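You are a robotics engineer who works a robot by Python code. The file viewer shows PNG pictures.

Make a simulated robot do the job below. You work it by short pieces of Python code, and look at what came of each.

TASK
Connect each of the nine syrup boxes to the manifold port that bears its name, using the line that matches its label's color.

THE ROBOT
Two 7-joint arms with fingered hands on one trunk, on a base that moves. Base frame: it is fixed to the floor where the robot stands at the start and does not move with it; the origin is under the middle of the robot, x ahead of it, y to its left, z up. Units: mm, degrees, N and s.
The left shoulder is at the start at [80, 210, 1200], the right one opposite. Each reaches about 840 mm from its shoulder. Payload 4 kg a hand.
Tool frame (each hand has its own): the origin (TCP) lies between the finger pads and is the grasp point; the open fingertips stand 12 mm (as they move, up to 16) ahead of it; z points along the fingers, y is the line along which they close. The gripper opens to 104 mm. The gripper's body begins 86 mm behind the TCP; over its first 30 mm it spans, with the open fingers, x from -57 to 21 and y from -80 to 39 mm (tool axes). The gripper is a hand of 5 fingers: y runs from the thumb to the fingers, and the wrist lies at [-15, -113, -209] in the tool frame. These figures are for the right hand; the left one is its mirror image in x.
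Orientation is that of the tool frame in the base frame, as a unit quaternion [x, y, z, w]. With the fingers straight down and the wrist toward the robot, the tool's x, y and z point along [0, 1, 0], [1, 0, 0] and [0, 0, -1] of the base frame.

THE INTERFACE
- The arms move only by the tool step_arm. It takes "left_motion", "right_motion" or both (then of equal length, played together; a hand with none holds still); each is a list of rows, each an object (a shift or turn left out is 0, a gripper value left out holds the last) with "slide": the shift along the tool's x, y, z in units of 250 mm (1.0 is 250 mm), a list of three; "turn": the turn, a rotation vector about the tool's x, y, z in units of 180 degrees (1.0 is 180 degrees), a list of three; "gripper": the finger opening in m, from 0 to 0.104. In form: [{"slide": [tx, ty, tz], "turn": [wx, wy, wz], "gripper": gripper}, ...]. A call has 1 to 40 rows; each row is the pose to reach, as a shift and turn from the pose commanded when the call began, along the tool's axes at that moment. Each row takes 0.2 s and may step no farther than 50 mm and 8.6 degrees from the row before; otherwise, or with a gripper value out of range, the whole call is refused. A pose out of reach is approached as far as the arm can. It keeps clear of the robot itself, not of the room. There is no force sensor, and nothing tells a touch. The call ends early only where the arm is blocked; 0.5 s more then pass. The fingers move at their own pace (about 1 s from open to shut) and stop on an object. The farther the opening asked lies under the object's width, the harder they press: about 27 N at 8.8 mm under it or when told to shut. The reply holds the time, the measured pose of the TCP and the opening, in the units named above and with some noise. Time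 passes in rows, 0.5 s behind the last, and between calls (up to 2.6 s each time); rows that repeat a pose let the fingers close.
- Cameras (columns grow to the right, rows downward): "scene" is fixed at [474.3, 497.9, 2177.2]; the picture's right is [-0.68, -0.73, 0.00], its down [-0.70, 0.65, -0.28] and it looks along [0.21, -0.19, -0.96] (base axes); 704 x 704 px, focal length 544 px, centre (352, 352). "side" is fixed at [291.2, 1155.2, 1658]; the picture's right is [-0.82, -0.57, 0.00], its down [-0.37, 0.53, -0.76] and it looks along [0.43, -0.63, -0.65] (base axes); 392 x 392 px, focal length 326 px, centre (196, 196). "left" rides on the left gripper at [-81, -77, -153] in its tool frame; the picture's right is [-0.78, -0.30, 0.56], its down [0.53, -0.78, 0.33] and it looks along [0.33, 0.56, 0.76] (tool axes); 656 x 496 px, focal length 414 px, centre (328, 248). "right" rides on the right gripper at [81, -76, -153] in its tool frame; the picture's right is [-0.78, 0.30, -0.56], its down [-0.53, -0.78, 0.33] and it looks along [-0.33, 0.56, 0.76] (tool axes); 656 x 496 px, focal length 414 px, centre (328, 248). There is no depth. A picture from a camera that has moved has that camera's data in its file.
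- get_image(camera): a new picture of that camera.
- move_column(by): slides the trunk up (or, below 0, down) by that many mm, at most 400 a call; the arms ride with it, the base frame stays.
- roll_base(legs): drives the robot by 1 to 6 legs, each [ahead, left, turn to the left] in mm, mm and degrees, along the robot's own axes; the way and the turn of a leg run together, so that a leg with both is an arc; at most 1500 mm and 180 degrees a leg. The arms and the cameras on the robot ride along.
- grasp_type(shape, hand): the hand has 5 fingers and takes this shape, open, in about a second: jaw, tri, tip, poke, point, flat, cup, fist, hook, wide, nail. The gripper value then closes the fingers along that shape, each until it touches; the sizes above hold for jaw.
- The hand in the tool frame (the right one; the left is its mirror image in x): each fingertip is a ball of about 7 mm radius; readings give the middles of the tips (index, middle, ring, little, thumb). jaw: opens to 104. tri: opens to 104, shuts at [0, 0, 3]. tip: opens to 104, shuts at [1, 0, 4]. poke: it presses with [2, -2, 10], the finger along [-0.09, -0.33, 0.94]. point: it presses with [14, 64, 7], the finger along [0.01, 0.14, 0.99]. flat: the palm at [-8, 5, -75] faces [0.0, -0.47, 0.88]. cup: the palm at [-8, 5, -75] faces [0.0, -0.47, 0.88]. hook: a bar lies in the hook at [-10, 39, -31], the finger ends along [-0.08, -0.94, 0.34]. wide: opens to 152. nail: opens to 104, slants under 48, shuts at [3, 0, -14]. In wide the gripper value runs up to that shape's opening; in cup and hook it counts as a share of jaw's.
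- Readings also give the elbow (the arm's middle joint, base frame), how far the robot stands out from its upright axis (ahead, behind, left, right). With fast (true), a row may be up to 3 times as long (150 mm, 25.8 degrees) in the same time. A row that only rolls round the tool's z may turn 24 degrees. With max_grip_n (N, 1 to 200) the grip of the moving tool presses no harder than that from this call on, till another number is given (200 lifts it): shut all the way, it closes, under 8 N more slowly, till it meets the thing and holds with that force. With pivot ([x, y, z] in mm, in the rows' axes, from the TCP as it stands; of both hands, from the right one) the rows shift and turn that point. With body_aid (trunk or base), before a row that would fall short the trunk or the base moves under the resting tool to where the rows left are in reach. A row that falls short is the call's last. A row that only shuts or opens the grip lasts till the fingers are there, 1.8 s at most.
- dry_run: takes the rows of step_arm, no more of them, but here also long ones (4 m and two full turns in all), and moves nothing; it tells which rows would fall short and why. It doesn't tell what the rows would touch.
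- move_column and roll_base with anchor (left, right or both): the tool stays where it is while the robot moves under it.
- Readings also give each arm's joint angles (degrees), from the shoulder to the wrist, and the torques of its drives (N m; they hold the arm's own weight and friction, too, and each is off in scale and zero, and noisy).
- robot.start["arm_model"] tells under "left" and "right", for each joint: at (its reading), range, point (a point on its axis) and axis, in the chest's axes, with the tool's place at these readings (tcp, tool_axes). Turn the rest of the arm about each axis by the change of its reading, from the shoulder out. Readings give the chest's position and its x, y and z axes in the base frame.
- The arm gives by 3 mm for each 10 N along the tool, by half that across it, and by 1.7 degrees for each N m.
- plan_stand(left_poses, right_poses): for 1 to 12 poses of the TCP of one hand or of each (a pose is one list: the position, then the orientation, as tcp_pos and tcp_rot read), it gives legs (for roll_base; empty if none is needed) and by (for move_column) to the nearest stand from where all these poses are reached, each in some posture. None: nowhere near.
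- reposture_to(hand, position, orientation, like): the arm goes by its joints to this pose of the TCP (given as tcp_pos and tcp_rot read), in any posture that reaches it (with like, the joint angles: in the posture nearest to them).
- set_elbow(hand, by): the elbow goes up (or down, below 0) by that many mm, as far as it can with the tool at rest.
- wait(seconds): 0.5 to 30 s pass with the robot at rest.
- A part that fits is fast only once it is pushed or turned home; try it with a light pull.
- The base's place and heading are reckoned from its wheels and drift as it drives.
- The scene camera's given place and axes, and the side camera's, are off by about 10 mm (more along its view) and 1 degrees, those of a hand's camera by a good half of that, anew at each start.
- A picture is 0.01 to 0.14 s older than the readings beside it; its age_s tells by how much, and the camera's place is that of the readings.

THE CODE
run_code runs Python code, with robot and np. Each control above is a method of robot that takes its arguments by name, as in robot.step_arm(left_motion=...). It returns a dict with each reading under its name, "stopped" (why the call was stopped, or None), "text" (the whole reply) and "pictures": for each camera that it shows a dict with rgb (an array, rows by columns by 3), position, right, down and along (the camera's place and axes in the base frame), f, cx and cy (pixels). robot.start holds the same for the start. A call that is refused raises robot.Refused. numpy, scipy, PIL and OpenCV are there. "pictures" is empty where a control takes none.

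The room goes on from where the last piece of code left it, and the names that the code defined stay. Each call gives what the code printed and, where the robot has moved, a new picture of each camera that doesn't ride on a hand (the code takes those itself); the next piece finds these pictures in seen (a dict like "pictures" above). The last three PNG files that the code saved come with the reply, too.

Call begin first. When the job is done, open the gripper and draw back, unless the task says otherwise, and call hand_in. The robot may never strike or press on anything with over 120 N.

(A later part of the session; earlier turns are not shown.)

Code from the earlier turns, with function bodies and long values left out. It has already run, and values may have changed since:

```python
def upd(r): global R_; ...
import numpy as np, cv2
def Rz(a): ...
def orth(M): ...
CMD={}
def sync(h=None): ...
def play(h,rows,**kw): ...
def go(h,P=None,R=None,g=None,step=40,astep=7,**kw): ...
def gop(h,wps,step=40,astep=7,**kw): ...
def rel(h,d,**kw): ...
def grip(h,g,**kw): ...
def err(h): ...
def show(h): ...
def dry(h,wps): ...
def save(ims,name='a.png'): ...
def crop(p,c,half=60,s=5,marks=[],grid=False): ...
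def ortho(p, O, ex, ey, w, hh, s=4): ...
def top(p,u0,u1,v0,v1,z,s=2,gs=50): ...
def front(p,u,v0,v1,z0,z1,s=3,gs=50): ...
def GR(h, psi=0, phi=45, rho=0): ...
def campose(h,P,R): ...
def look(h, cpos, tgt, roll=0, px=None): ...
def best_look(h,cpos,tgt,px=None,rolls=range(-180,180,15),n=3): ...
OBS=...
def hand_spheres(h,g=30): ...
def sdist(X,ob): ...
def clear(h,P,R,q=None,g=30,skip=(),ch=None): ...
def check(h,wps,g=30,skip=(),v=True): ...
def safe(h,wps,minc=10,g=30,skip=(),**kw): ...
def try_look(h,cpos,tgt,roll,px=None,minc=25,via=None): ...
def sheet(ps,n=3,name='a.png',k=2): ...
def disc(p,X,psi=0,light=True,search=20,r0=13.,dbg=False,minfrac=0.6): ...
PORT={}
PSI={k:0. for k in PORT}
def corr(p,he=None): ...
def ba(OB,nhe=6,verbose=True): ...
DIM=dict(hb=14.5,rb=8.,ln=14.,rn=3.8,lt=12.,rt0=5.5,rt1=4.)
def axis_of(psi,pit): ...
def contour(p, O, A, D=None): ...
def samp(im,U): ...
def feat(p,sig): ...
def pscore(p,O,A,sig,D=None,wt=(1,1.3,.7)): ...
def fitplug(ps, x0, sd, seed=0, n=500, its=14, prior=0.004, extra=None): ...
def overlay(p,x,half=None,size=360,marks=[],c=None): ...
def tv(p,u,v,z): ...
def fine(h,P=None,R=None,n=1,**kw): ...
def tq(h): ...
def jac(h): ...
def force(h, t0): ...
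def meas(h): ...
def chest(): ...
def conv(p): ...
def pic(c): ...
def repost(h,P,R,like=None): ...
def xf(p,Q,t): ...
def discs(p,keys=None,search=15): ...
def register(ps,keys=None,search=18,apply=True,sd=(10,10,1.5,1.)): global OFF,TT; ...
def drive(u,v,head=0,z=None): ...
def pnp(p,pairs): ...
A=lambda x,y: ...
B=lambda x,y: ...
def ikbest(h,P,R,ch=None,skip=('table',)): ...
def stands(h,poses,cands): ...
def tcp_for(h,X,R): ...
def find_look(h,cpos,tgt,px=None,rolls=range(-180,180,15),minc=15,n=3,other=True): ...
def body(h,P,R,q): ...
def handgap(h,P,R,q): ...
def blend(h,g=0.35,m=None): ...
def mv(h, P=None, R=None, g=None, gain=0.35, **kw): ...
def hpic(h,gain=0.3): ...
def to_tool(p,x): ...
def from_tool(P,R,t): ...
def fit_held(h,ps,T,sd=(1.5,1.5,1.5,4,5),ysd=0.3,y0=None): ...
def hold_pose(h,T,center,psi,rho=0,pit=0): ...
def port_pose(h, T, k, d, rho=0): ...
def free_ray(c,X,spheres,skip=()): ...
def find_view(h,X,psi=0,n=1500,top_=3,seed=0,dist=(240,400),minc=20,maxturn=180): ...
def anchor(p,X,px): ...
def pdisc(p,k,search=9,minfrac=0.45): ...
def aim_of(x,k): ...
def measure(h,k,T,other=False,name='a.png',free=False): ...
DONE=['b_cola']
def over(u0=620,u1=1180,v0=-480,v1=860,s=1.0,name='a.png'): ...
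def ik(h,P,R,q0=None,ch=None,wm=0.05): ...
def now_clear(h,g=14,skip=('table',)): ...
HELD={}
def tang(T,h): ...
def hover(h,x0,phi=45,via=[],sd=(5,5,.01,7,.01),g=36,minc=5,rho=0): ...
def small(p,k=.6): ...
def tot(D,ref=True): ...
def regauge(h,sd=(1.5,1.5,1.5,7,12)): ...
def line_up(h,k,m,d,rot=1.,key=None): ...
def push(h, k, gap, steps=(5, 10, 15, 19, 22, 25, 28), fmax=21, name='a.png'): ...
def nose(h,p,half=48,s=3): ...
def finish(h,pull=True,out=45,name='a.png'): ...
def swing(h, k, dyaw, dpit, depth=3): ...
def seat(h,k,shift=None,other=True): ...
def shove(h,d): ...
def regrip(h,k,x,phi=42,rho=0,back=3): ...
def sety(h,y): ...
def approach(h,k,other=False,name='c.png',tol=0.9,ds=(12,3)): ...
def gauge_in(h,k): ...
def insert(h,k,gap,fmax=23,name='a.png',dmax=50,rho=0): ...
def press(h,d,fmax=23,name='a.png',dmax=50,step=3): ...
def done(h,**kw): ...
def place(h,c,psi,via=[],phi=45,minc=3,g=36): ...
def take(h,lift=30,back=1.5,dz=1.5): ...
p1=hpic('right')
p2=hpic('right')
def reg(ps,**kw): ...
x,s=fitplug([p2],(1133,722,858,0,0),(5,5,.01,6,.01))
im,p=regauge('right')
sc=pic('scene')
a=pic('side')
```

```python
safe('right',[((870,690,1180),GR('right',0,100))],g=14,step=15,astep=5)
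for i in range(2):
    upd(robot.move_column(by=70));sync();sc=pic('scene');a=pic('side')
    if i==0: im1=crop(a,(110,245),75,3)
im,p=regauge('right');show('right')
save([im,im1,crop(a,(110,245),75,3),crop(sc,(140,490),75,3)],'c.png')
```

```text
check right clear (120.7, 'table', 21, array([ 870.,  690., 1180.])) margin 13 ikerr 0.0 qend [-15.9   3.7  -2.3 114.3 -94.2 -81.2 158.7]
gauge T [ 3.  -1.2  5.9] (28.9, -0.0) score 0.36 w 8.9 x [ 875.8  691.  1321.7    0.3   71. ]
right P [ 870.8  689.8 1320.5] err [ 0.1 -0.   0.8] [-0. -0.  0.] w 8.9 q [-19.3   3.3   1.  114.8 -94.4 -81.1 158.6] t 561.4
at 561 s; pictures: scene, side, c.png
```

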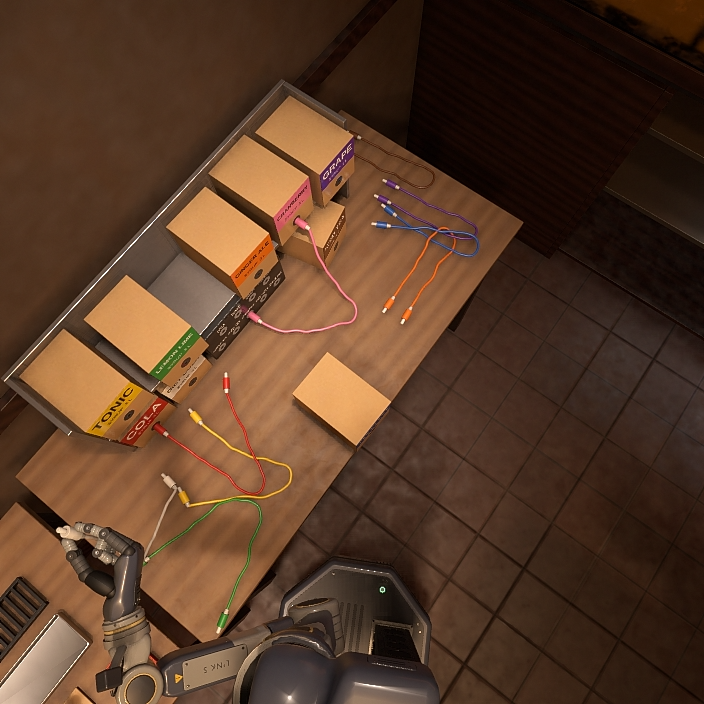

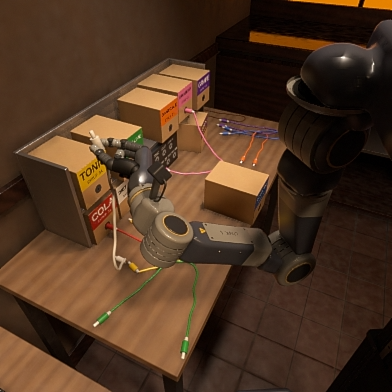

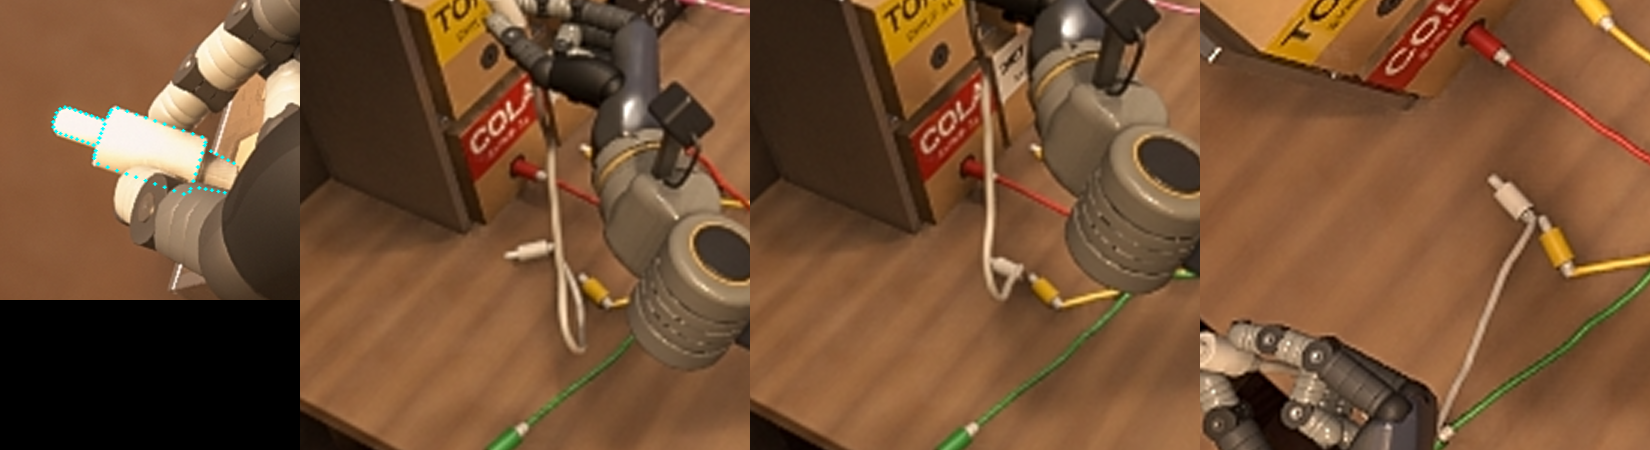

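```python
safe('right',[((900,560,1290),GR('right',0,90))],g=14,step=15,astep=5)
upd(robot.move_column(by=-110));sync()
T=HELD['right']['T'];P,R=port_pose('right',T,'b_diet',40)
safe('right',[((930,460,1080),GR('right',0,70)),((960,420,960),GR('right',0,45)),(P+[0,0,15],R)],g=14,step=14,astep=4);blend('right',.6)
im,p=regauge('right');show('right');print(now_clear('right'))
save([im,small(p),top(pic('scene'),700,1080,300,780,858,s=.9)],'c.png')
```

```text
check right clear (182.8, 'upL', 1, array([ 900.,  560., 1290.])) margin 15 ikerr 0.0 qend [  2.9  -5.3   9.2 123.9 -69.7 -58.9 145.9]
check right clear (34.3, 'upL', 18, array([977. , 410.9, 903.9])) margin 24 ikerr 0.0 qend [ 36.8  21.5   7.9  77.8 -34.5 -65.5  88.8]
gauge T [ 2.6 -1.2  5.1] (29.0, 1.6) score 0.3 w 8.6 x [982.  411.7 898.1  -2.    0. ]
right P [978.5 410.  902.8] err [ 0.8 -0.4  0.1] [-0.  -0.1  0.1] w 8.6 q [ 19.4  23.7  33.   78.1 -40.  -60.8  82.2] t 572.1
(34.1, 'upL', 18)
at 573 s; pictures: scene, side, c.png
```

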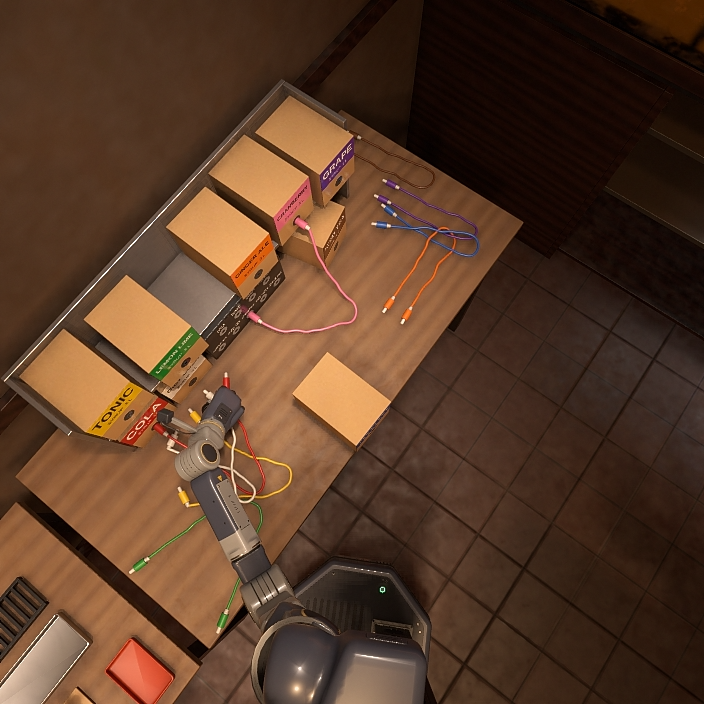

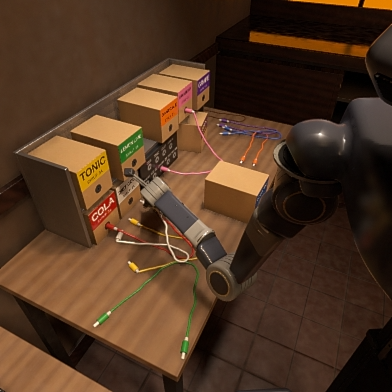

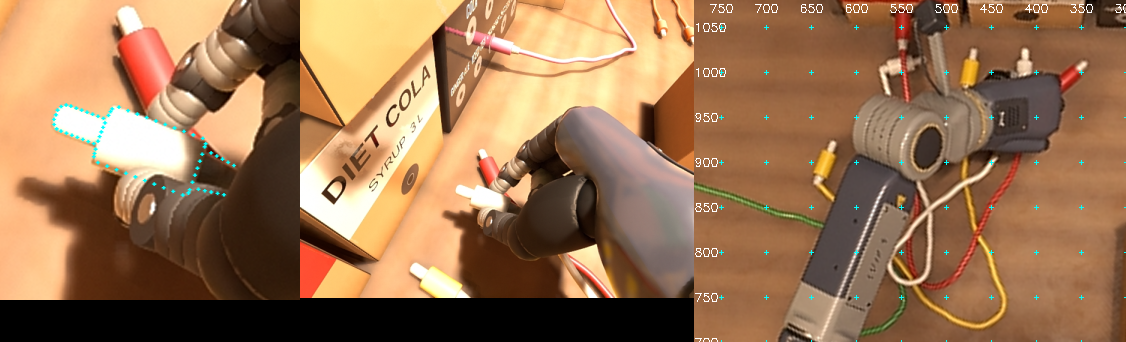

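```python
OBS.pop('upL');OBS.pop('upR')
for k in('tonic','lemon','ginger','cran','grape'):
    c=PORT['b_'+k]+axis_of(PSI['b_'+k],0)*95;OBS[k]=((c[0],c[1],1072),(95,63,67),PSI['b_'+k])
lib20=r'''
def start_in(h,k,gap,want=5.5,name='a.png'):
    H=HELD[h];n=axis_of(PSI[k],0);H.update(t0=tq(h),P0=CMD[h][0]+n*gap,M0=(meas(h)[0]+CMD[h][0])/2+n*gap,k=k,dep=2,bias=np.zeros(3));H['Pb']=H['P0'].copy();ims=[];left=Rz(PSI[k])@np.array([0,1.,0])
    for d in(3,5.5,8,10,12):
        H['P0']=H['Pb']+H['bias'];F=shove(h,d);dep,yw,pt,im=gauge_in(h,k);ims.append(im)
        if dep>want+1 or F[0]>8:break
        if dep>2.5:H['bias']=H['bias']+left*0.3*np.clip(yw,-5,5)+[0,0,0.2*np.clip(pt,-5,5)]
    save(ims,name);return dep,F
def let_go_and_regrip(h,k,phi=42,rho=0,back=6):
    H=HELD[h];n=axis_of(PSI[k],0);shove(h,H['d']-max(H['F'][0]-1,0)/2.2);dep=H['dep'];grip(h,32)
    go(h,CMD[h][0]-n*10+[0,0,10],step=8);R=GR(h,PSI[k],phi,rho);c=PORT[k]-n*(DIM['hb']+DIM['ln']-dep)
    go(h,tcp_for(h,c,R)-n*18+[0,0,20],R,step=8,astep=3);blend(h,.6);p=hpic(h)
    d=pdisc(p,k,search=6,minfrac=.3);q=p if d is None else anchor(p,PORT[k],d['px'])[0]
    L=DIM['hb']+DIM['ln']
    def ex(X,A):
        t=(PORT[k]-X[:,:3])@n/(A@n);M=X[:,:3]+A*t[:,None]-PORT[k];return 0.004*(np.linalg.norm(M,axis=1)/.5)**2
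    x,s=fitplug([q],np.r_[c,PSI[k],0],(3,1.5,1.5,4,4),extra=ex);e=aim_of(x,k);print('free',e,round(s,2));save([overlay(q,x,size=300),small(p)],'c.png')
    if s<0.2 or e[0][0]<2: raise RuntimeError('plug not found in the port')
    x[:3]-=q['position']-p['position'];d0=e[0][0]
    regrip(h,k,x,phi,rho,back);H=HELD[h];H['P0']=CMD[h][0]-n*d0;H['M0']=(meas(h)[0]+CMD[h][0])/2-n*d0;H['Pb']=H['P0'].copy();H['bias']=np.zeros(3);H['dep']=d0;return d0
'''
exec(lib20);open('lib.py','a').write(lib20)
P,R=port_pose('right',HELD['right']['T'],'b_diet',30);mv('right',P,R,step=10)
e=approach('right','b_diet')
if np.hypot(e[1],e[2])<1.2: dep,F=start_in('right','b_diet',-e[0])
```

```text
own: shift [-1.8  0.4 -0.9] tip-port [-31.   -0.8   0.6] yaw -4.8 pitch 2.2 score 0.30 T [ 3.2 -1.3  5. ] frac 0.99
own: shift [-2.2  0.  -0.6] tip-port [-12.6  -0.8  -0.7] yaw -0.2 pitch 1.7 score 0.25 T [ 3.1 -1.3  5. ] frac 0.98
own: shift [-2.4  0.7 -0.8] tip-port [-3.6  0.8  1.5] yaw -0.7 pitch 0.9 score 0.24 T [ 3.  -1.3  5.1] frac 0.89
own: shift [-2.2 -0.3 -0.4] tip-port [-3.3 -0.1 -1.3] yaw 0.6 pitch 0.7 score 0.24 T [ 2.7 -1.3  5.1] frac 0.90
own: shift [-2.2  0.4 -0.6] tip-port [-3.1 -0.2 -1.1] yaw 1.1 pitch 1.6 score 0.24 T [ 2.7 -1.3  5.1] frac 0.86
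own: shift [-2.1 -0.  -0.4] tip-port [-1.8  1.6  1.7] yaw 1.3 pitch 2.2 score 0.25 T [ 2.7 -1.3  5.2] frac 0.81
clear (13.4, 'tonic', 18)
at 583 s; pictures: scene, side, c.png
```

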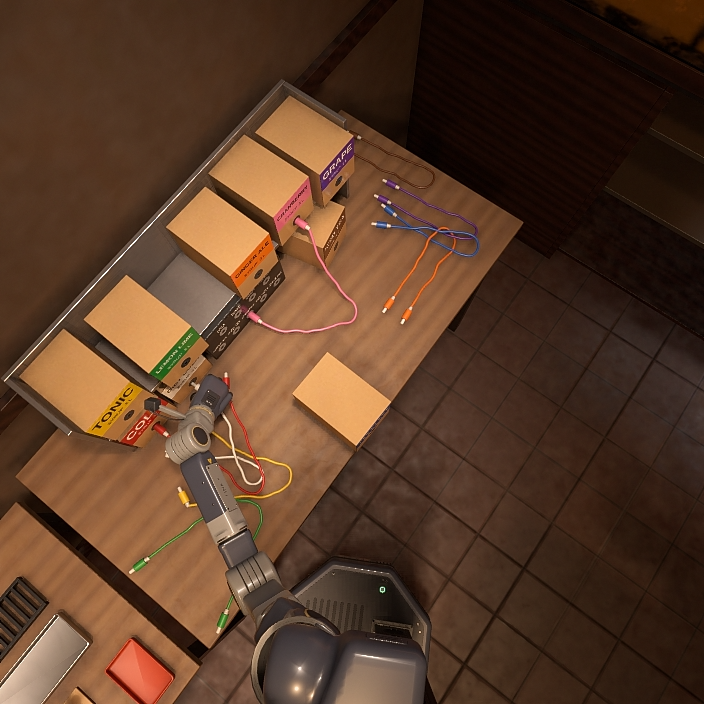

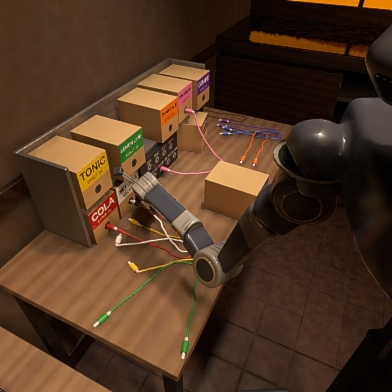

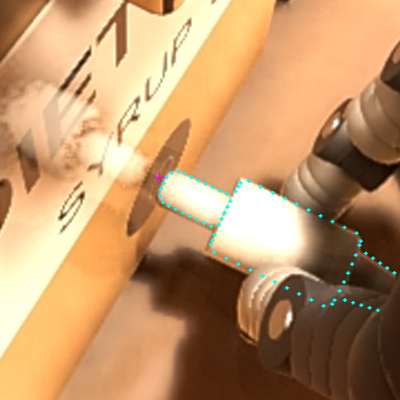

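```python
lib21=r'''
def at_cmd(h,p):
    P,R=p['tool'];Q=CMD[h][1]@R.T;return xf(p,Q,CMD[h][0]-Q@P)
def hpic(h,gain=0.25):
    p=pic(h);blend(h,.15);blend(h,gain,p['tool']);return at_cmd(h,p)
'''
exec(lib21);open('lib.py','a').write(lib21)
e=approach('right','b_diet',ds=(3,3))
if np.hypot(e[1],e[2])<1.2:
    dep,F=start_in('right','b_diet',-e[0])
```

```text
own: shift [-1.7  1.2 -0.9] tip-port [-1.5  1.5  2.8] yaw 0.1 pitch 4.4 score 0.25 T [ 3.  -1.3  5.2] frac 0.82
Traceback (most recent call last):
  File "code107", line 9, in <module>
    e=approach('right','b_diet',ds=(3,3))
RuntimeError: port not seen
at 588 s; pictures: scene, side, c.png
```

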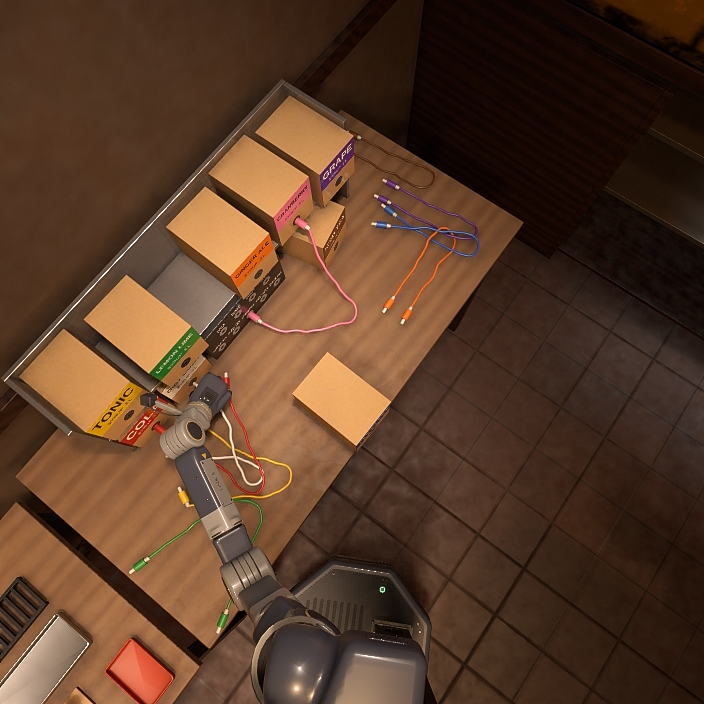

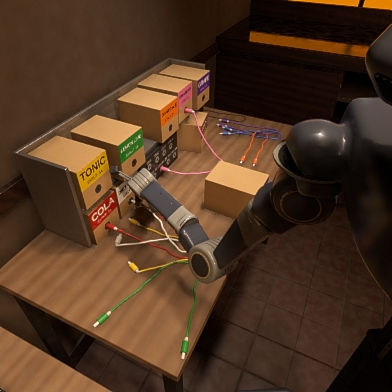

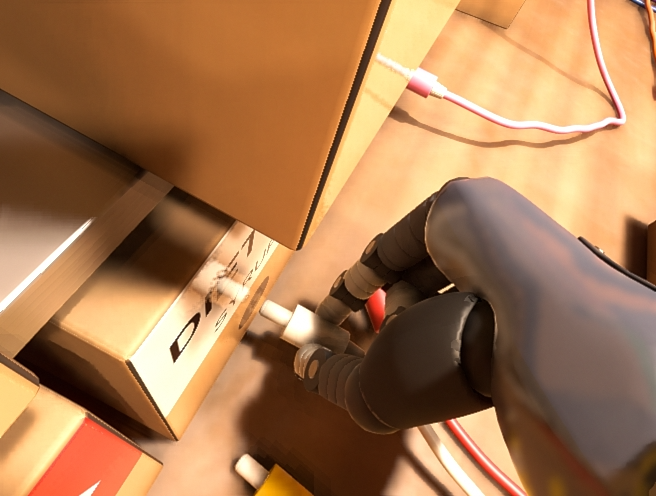

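```python
print(now_clear('right'),force('right',tq('right')),err('right'))
go('right',CMD['right'][0]+[-35,0,5],step=8)
T=HELD['right']['T'];R=GR('right',-15,30);c=np.array([968,425,861.5]);P=c-R@T[0]
safe('right',[(P+[0,0,14],R)],g=14,step=8,astep=3,minc=3);blend('right',.5);t0=tq('right');go('right',P,R,step=4);print(force('right',t0))
grip('right',34);go('right',CMD['right'][0]+[-10,0,40],step=12);blend('right',.5)
p=hpic('right');x,s=fitplug([p],(968,425,858,-25,0),(6,6,.01,12,.01));print(x,s)
save([overlay(p,x,size=300),small(p),top(pic('scene'),700,1080,300,780,858,s=.9)],'c.png')
```

```text
(0.8, 'tonic', 19) [0. 0. 0.] (array([ 0.6, -1.5,  0.3]), array([-0.2,  0.1, -0.1]))
check right clear (13.5, 'table', 1, array([962.6, 425.1, 878.5])) margin 46 ikerr 0.0 qend [ 18.9  23.1  25.   72.  -50.1 -69.4 107.7]
[ 1.5 -1.6 -0.9]
[982.8 425.9 858.  -39.5  -0. ] 0.312869399859124
at 599 s; pictures: scene, side, c.png
```

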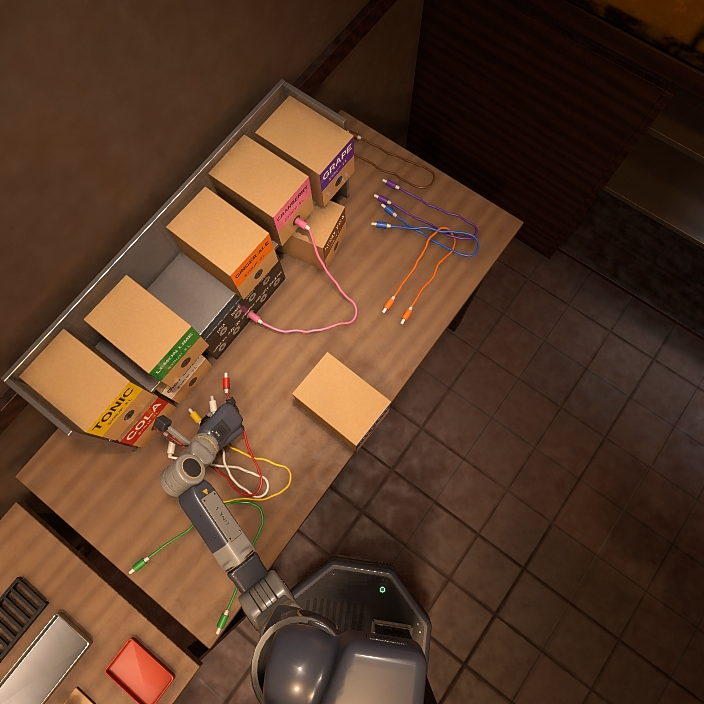

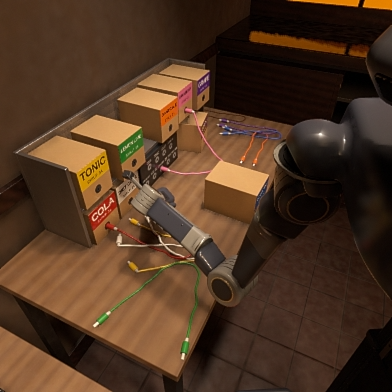

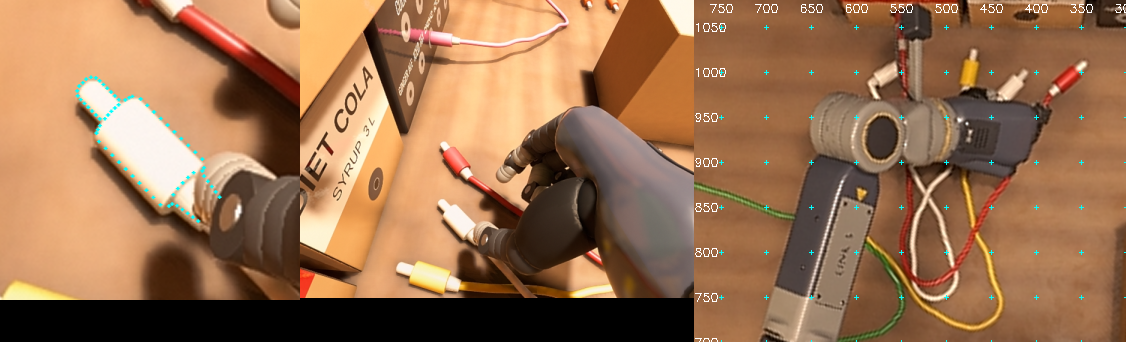

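```python
ok=hover('right',x,phi=47,sd=(3,3,.01,5,.01),g=32)
if ok:
    take('right',lift=28,back=3)
    P,R=port_pose('right',HELD['right']['T'],'b_diet',25)
    safe('right',[(P+[0,0,3],R),(P,R)],g=14,step=10,astep=4,minc=5);blend('right',.6)
    e=approach('right','b_diet')
```

```text
check right clear (35.0, 'table', 1, array([963.6, 441.7, 901.3])) margin 24 ikerr 0.0 qend [ 13.3  28.1  21.8  61.1 -67.1 -81.7 148.2]
hover [982.6 425.3 858.  -40.1  -0. ] 0.33 [981.9 425.2 858.  -38.9  -0. ] 0.31 clear (48.2, 'tonic', 18)
down [-0.3  0.8 -0. ] [ 0.2 -0.  -2.5]
y raw -1.7 tips [-1.7 -2.1] gap 25.1
held w 8.5 6.7 T [ 1.5 -1.9  6.5] (44.9, -3.6) score 0.3
check right clear (22.5, 'table', 1, array([991.6, 410.3, 888.7])) margin 34 ikerr 0.0 qend [ 28.6  15.9  17.4  74.9 -43.9 -47.  109. ]
own: shift [-1.5  1.  -1.4] tip-port [-27.9   0.8  -1. ] yaw -0.3 pitch 0.3 score 0.33 T [ 1.5 -1.9  6.4] frac 1.00
own: shift [-1.8  0.4 -1.1] tip-port [-11.9  -2.6   1.2] yaw -4.5 pitch 2.3 score 0.32 T [ 1.8 -1.9  6.1] frac 1.00
own: shift [-1.   0.9 -0.9] tip-port [-2.9  2.5 -0.5] yaw 1.8 pitch -0.4 score 0.33 T [ 1.3 -2.   5.4] frac 0.88
own: shift [-1.6  0.8 -1.1] tip-port [-3.7 -0.1 -0.1] yaw 2.4 pitch 0.5 score 0.31 T [ 1.  -2.   5.3] frac 0.90
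clear (17.7, 'rack', 0)
at 613 s; pictures: scene, side, a.png, c.png
```

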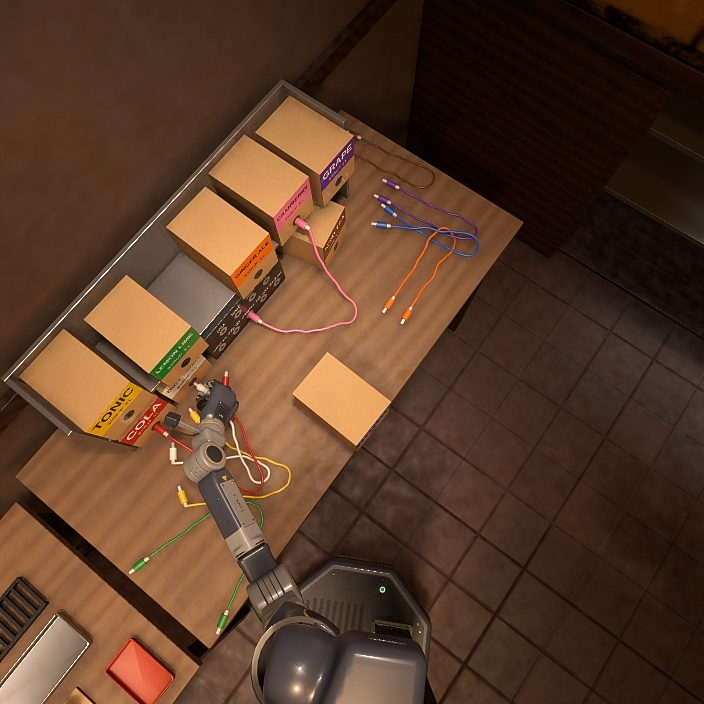

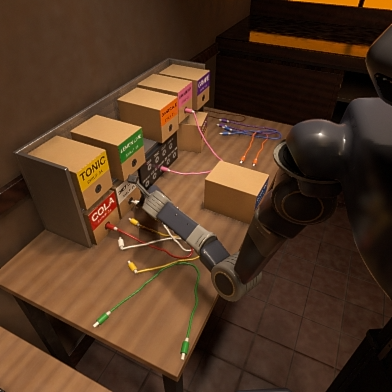

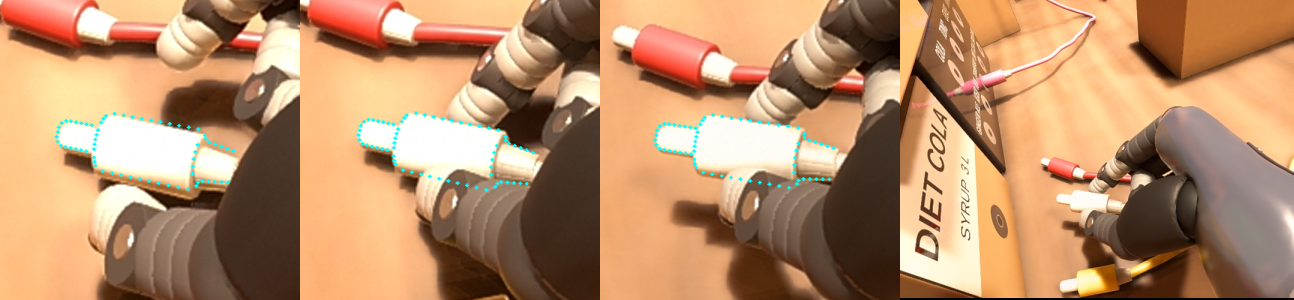

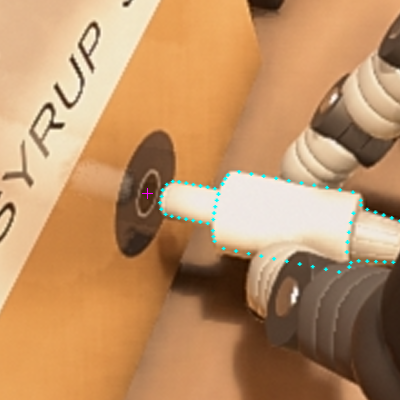

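```python
ok=insert('right','b_diet',-e[0])
```

```text
cmd 4 adv 3.0 F [0.5 0.6 1.5]
      depth 3.4 (off 1.8 px) yaw 2.1 pitch 0.8 s 0.29 T [ 1.1 -1.9  5.4]
cmd 7 adv 6.1 F [ 5.7 -0.9 -1. ]
      depth 5.1 (off 2.2 px) yaw 4.0 pitch -0.4 s 0.28 T [ 0.7 -1.9  5.1]
cmd 10 adv 7.2 F [2.3 3.9 1.5]
      depth 5.4 (off 2.2 px) yaw 3.1 pitch -2.6 s 0.25 T [ 0.1 -1.8  4.4]
cmd 13 adv 9.7 F [5.7 3.1 0.3]
      depth 8.1 (off 2.4 px) yaw 2.1 pitch -2.1 s 0.24 T [ 0.2 -1.7  4.2]
cmd 16 adv 10.9 F [10.5  2.1 -0.5]
      depth 8.6 (off 1.8 px) yaw 1.5 pitch -1.9 s 0.23 T [ 0.5 -1.6  4.1]
cmd 19 adv 11.1 F [13.2  3.6 -0.2]
      depth 9.9 (off 2.0 px) yaw 0.7 pitch -1.8 s 0.22 T [ 0.4 -1.6  3.9]
cmd 22 adv 12.6 F [18.8  1.   0.1]
      depth 10.4 (off 2.3 px) yaw 0.7 pitch -2.1 s 0.21 T [ 0.1 -1.6  3.5]
cmd 25 adv 12.5 F [20.8  1.1  0.1]
      depth 10.6 (off 2.3 px) yaw 1.0 pitch -2.1 s 0.21 T [-0.5 -1.8  3.1]
cmd 28 adv 15.2 F [25.6 -1.2 -2. ]
      depth 10.9 (off 2.4 px) yaw 2.4 pitch -1.7 s 0.20 T [-2.  -1.6  1.9]
NOT home bias [0.1 5.7 2.2]
at 622 s; pictures: scene, side, a.png
```

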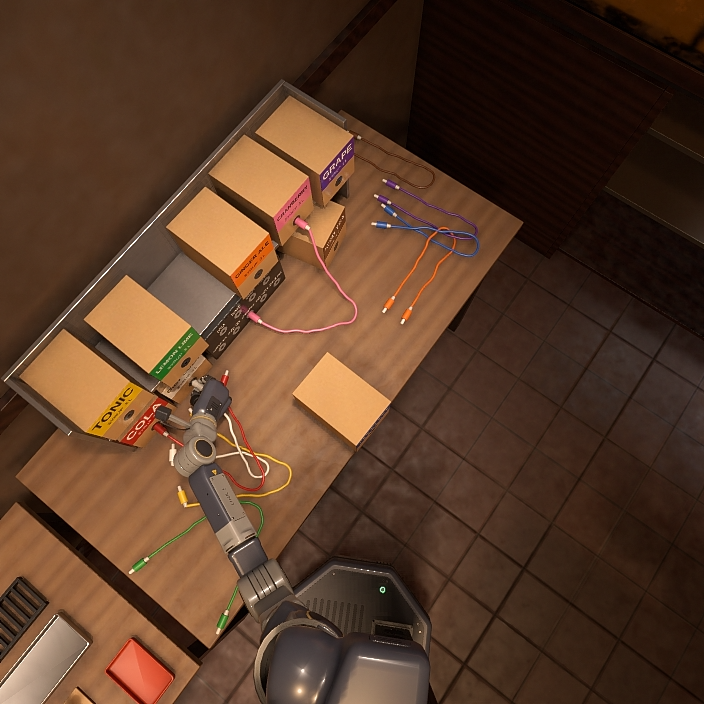

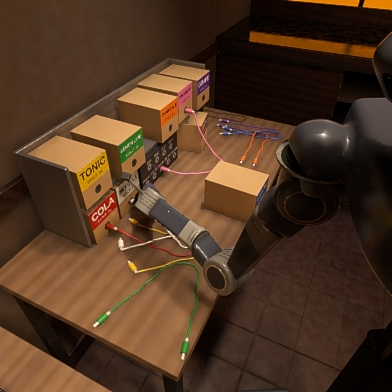

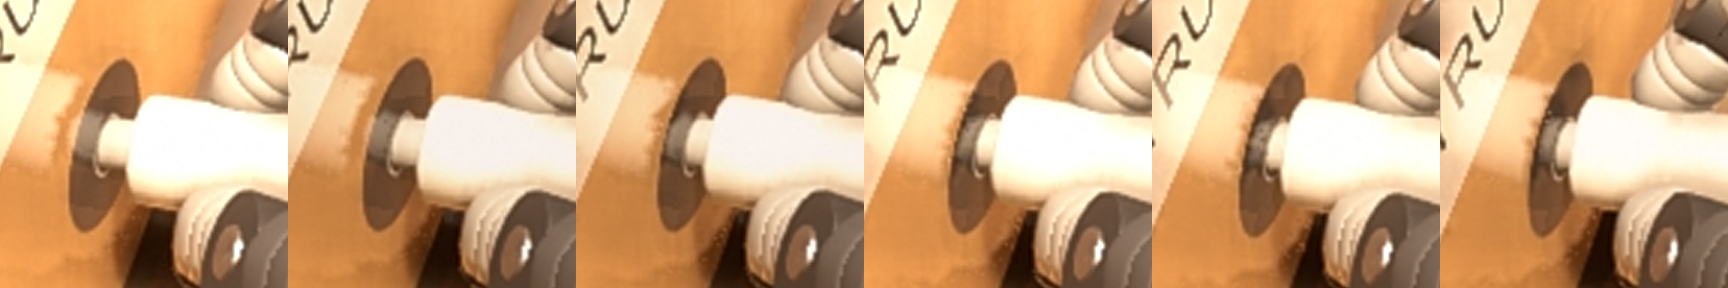

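```python
lib22=r'''
def wiggle(h,r=2.2,F0=19,name='a.png',n=6):
    H=HELD[h];k=H['k'];left=Rz(PSI[k])@np.array([0,1.,0]);ims=[];d=H['d']+(F0-H['F'][0])/2.3;home=False
    for i in range(n):
        th=-np.pi/2-i*2*np.pi/6;H['P0']=H['Pb']+H['bias']+left*r*np.cos(th)+np.array([0,0,r*np.sin(th)])
        F=shove(h,round(d,1));dep,yw,pt,im=gauge_in(h,k);ims.append(im)
        if dep>12.6: home=True;H['bias']=H['P0']-H['Pb'];break
        d+=np.clip((F0-F[0])/3,-1.5,1.5)
    save(ims[-6:],name);print('HOME' if home else 'NOT home');return home
'''
exec(lib22);open('lib.py','a').write(lib22)
ok=wiggle('right')
```

```text
cmd 25.1 adv 17.0 F [14.3  4.5 -1.3]
      depth 13.1 (off 2.6 px) yaw 2.3 pitch -0.7 s 0.19 T [-1.7 -1.6  1.9]
HOME
at 623 s; pictures: scene, side, a.png
```

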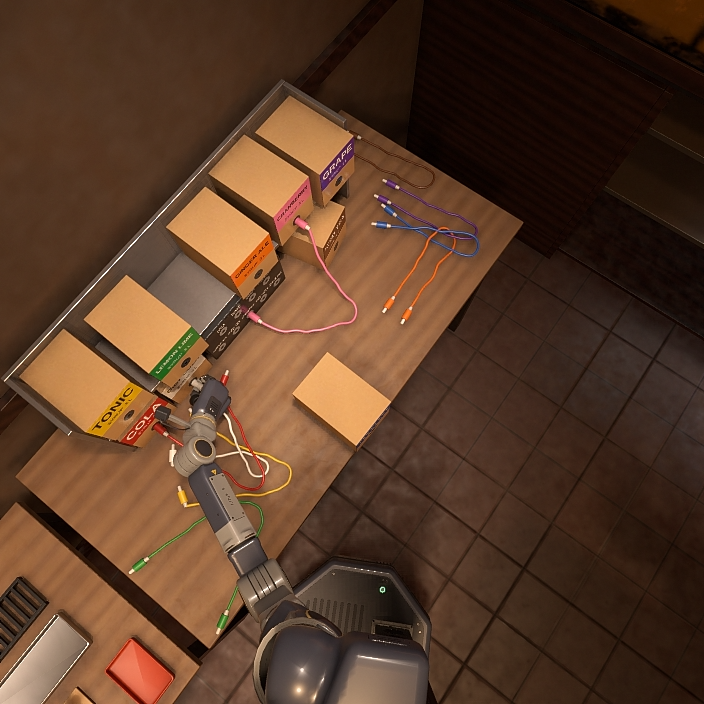

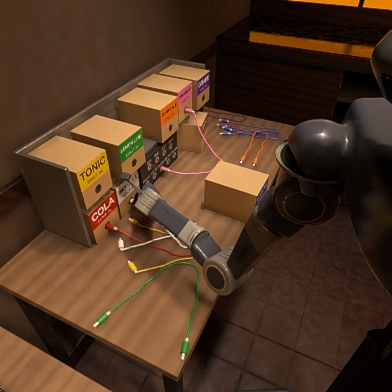

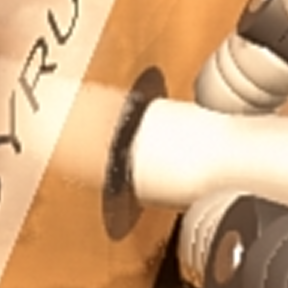

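```python
lib23=r'''
def press(h,d,fmax=17.5,name='a.png',dmax=70,step=3):
    H=HELD[h];k=H['k'];n=axis_of(PSI[k],0);left=Rz(PSI[k])@np.array([0,1.,0]);ims=[];sg=1 if h=='right' else -1;fb=0;fz=0;home=False;Fp=0
    while d<=dmax:
        H['P0']=H['Pb']+H['bias'];F=shove(h,round(d,1));dep,yw,pt,im=gauge_in(h,k);ims.append(im)
        if dep>12.6: home=True;break
        if F[0]>fmax or(F[0]>8 and dep<2.5):break
        Fn=min(max(F[0],0)+3,16) if dep>5 else max(F[0],0)*.5
        Fp=max(Fp,Fn)
        if dep>3: fb=np.clip(fb+0.25*np.clip(yw,-5,5),-3.5,3.5);fz=np.clip(fz+0.15*np.clip(pt,-5,5),-2,2)
        H['bias']=left*(sg*0.12*Fp+fb)+np.array([0,0,0.1*Fp+fz])
        d+=step
    save(ims[-5:],name);print('HOME' if home else 'NOT home','bias',H['bias'])
    if not home and dep>6.5 and F[0]>fmax: home=wiggle(h,name='w.png')
    return home
def done(h,F1=17,**kw):
    H=HELD[h];k=H['k'];H['P0']=H['Pb']+H['bias']*.7
    F=shove(h,round(H['d']+np.clip((F1-H['F'][0])/2.3,0.5,5),1));dep=gauge_in(h,k)[0]
    H['P0']=H['Pb']+H['bias']*.3;finish(h,**kw);DONE.append(k)
'''
exec(lib23);open('lib.py','a').write(lib23)
done('right')
safe('right',[(CMD['right'][0]+[-40,0,50],None),((880,560,1020),GR('right',-10,45))],minc=8,g=32)
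p=hpic('right');save([top(p,860,1060,340,680,858,s=2,gs=20),top(pic('scene'),680,1080,300,780,858,s=1)],'c.png')
```

```text
cmd 26.3 adv 18.6 F [16.9  0.4 -1.7]
      depth 14.6 (off 2.8 px) yaw 2.7 pitch 0.1 s 0.19 T [-1.7 -1.5  2.1]
eased [1.5 2.5 0.3] adv 17.9
pull [-4.5  5.   1.7] adv 17.1
check right clear (54.9, 'rack', 0, array([978.9, 410.1, 945.4])) margin 21 ikerr 0.0 qend [ 12.1   5.6  -1.9 112.2 -53.  -94.4 118. ]
at 630 s; pictures: scene, side, a.png, c.png
```

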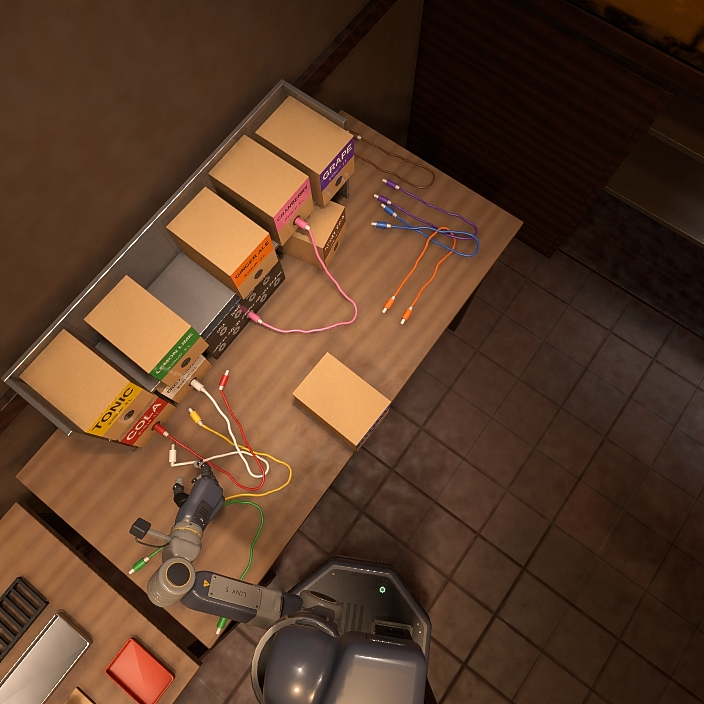

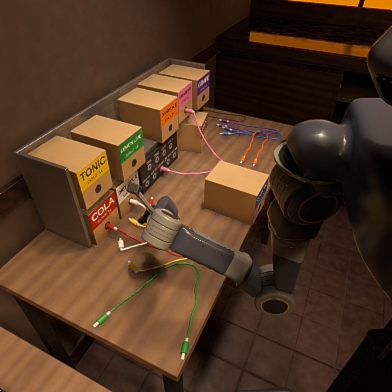

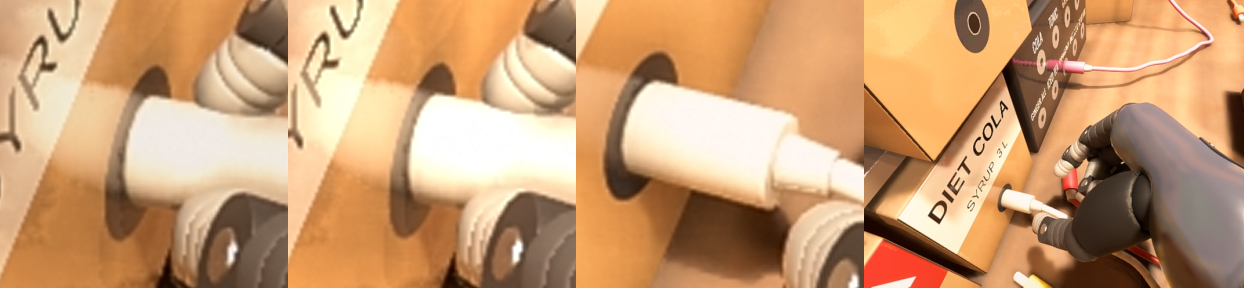

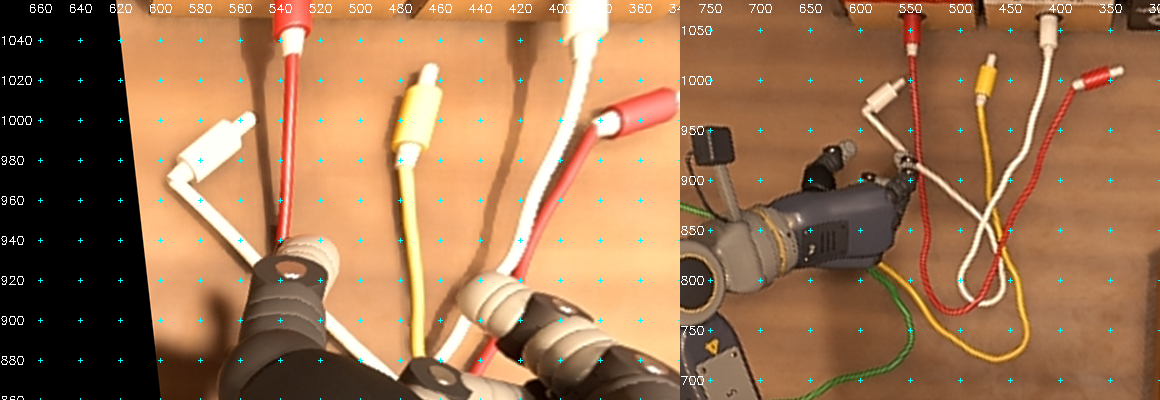

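```python
pa=try_look('right',(800,600,1130),(870,500,858),-20,minc=15)
save([top(pa,730,1030,380,660,860,s=3,gs=20)] if pa else [p['rgb']])
```

```text
at 633 s; pictures: scene, side, a.png
```

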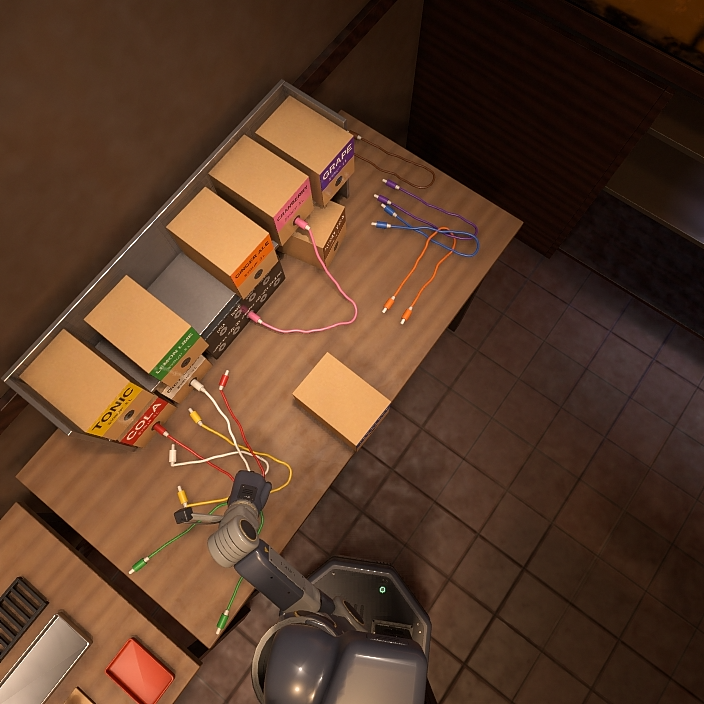

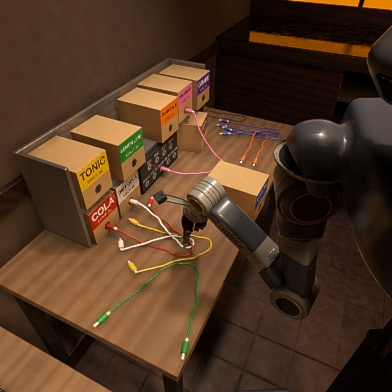

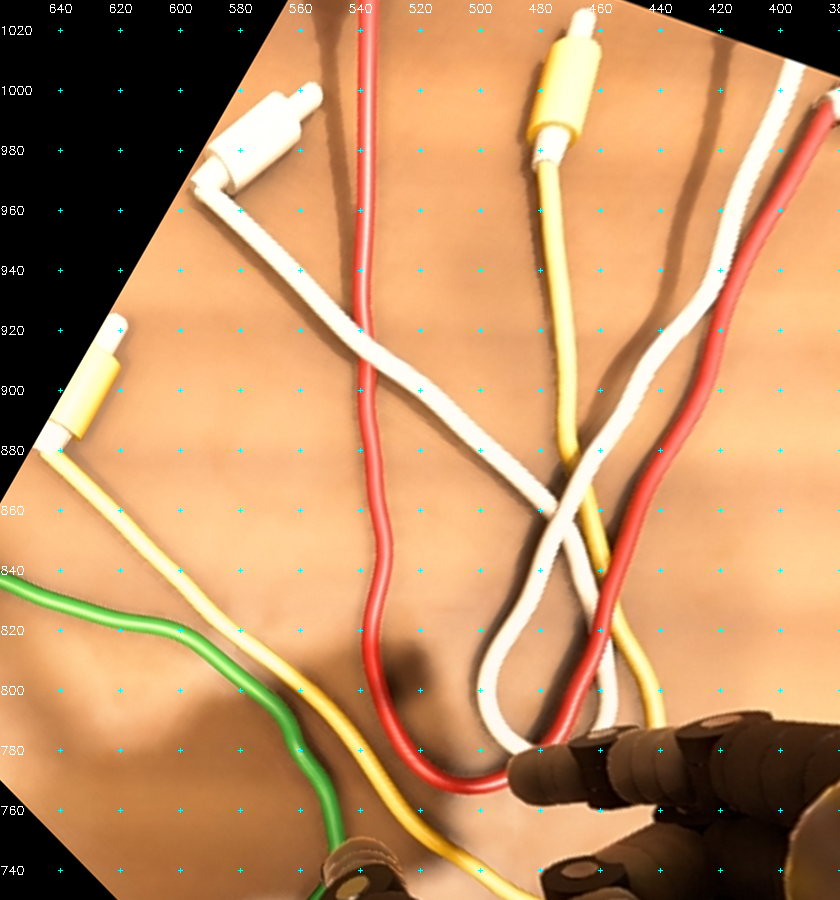

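```python
src=open('/workdir/runs/start0/lib.py').read()
import re,inspect
print(len(src))
names=re.findall(r'^def (\w+)\((.*?)\):',src,flags=re.M)
seen_={}
for n,a in names: seen_[n]=a
for n,a in seen_.items(): print(n+'('+a+')')
def last_src(n):
    ms=list(re.finditer(r'^def '+n+r'\(.*?(?=^\S)',src+'\nX',flags=re.M|re.S))
    ms=list(re.finditer(r'^def '+n+r'\(.*\n(?:[ \t].*\n|\n)*',src+'\n',flags=re.M))
    return ms[-1].group(0) if ms else None
```

```text
48653
Rq(q)
rv(v)
Rz(a)
Ry(a)
Rx(a)
ang(A,B)
fk_chest(h,q,full=False)
chest()
fk(h,q,ch=None)
meas(h)
joints(h)
conv(p)
orth(M)
pic(c)
sync(h=None)
path_rows(h,wps,step=40,astep=7)
enc(h,rows)
play(h,rows,**kw)
go(h,P=None,R=None,g=None,step=40,astep=7,**kw)
gop(h,wps,step=40,astep=7,**kw)
rel(h,d,**kw)
grip(h,g,**kw)
err(h)
show(h)
repost(h,P,R,like=None)
dry(h,wps)
ik(h,P,R,q0=None,ch=None,wm=0.05)
save(ims,name='a.png')
crop(p,c,half=60,s=5,marks=[],grid=False)
ortho(p,O,ex,ey,w,hh,s=4)
top(p,u0,u1,v0,v1,z,s=2,gs=50)
front(p,u,v0,v1,z0,z1,s=3,gs=50)
GR(h,psi=0,phi=45,rho=0)
campose(h,P,R)
look(h,cpos,tgt,roll=0,px=None)
hand_spheres(h,g=30)
sdist(X,ob)
clear(h,P,R,q=None,g=30,skip=(),ch=None)
check(h,wps,g=30,skip=(),v=True)
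safe(h,wps,minc=10,g=30,skip=(),**kw)
disc(p,X,psi=0,light=True,search=20,r0=13.,dbg=False,minfrac=0.6)
corr(p,he=None)
axis_of(psi,pit)
contour(p,O,A,D=None)
samp(im,U)
feat(p,sig)
pscore(p,O,A,sig,D=None,wt=(1,1.3,.7))
fitplug(ps,x0,sd,seed=0,n=500,its=14,prior=0.004,extra=None)
overlay(p,x,half=None,size=360,marks=[],c=None)
fine(h,P=None,R=None,n=1,**kw)
tq(h)
jac(h)
force(h,t0)
xf(p,Q,t)
discs(p,keys=None,search=15)
register(ps,keys=None,search=18,apply=True,sd=(10,10,1.5,1.))
drive(u,v,head=0,z=None)
blend(h,g=0.35,m=None)
mv(h,P=None,R=None,g=None,gain=0.35,**kw)
hpic(h,gain=0.25)
to_tool(p,x)
from_tool(P,R,t)
hold_pose(h,T,center,psi,rho=0,pit=0)
port_pose(h,T,k,d,rho=0)
free_ray(c,X,spheres,skip=())
find_view(h,X,psi=0,n=1500,top_=3,seed=0,dist=(240,480),minc=20,maxturn=180)
anchor(p,X,px)
pdisc(p,k,search=9,minfrac=0.45)
aim_of(x,k)
measure(h,k,T,other=False,name='a.png',free=False)
now_clear(h,g=14,skip=('table',))
tang(T,h)
hover(h,x0,phi=45,via=[],sd=(5,5,.01,7,.01),g=36,minc=5,rho=0)
take(h,lift=30,back=1.5,dz=1.5)
regauge(h)
small(p,k=.6)
line_up(h,k,m,d,rot=1.,key=None)
push(h,k,gap,steps=(5,10,15,19,22,25,28),fmax=21,name='a.png')
nose(h,p,half=48,s=3)
finish(h,pull=True,out=45,name='a.png')
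swing(h,k,dyaw,dpit,depth=3)
seat(h,k,shift=None,other=True)
shove(h,d)
regrip(h,k,x,phi=42,rho=0,back=3)
sety(h,y)
approach(h,k,other=False,name='c.png',tol=0.9,ds=(12,3))
gauge_in(h,k)
insert(h,k,gap,fmax=23,name='a.png',dmax=50,rho=0)
press(h,d,fmax=17.5,name='a.png',dmax=70,step=3)
done(h,F1=17,**kw)
place(h,c,psi,via=[],phi=45,minc=3,g=36)
start_in(h,k,gap,want=5.5,name='a.png')
let_go_and_regrip(h,k,phi=42,rho=0,back=6)
at_cmd(h,p)
wiggle(h,r=2.2,F0=19,name='a.png',n=6)
at 633 s; pictures: none, as the robot has not moved
```

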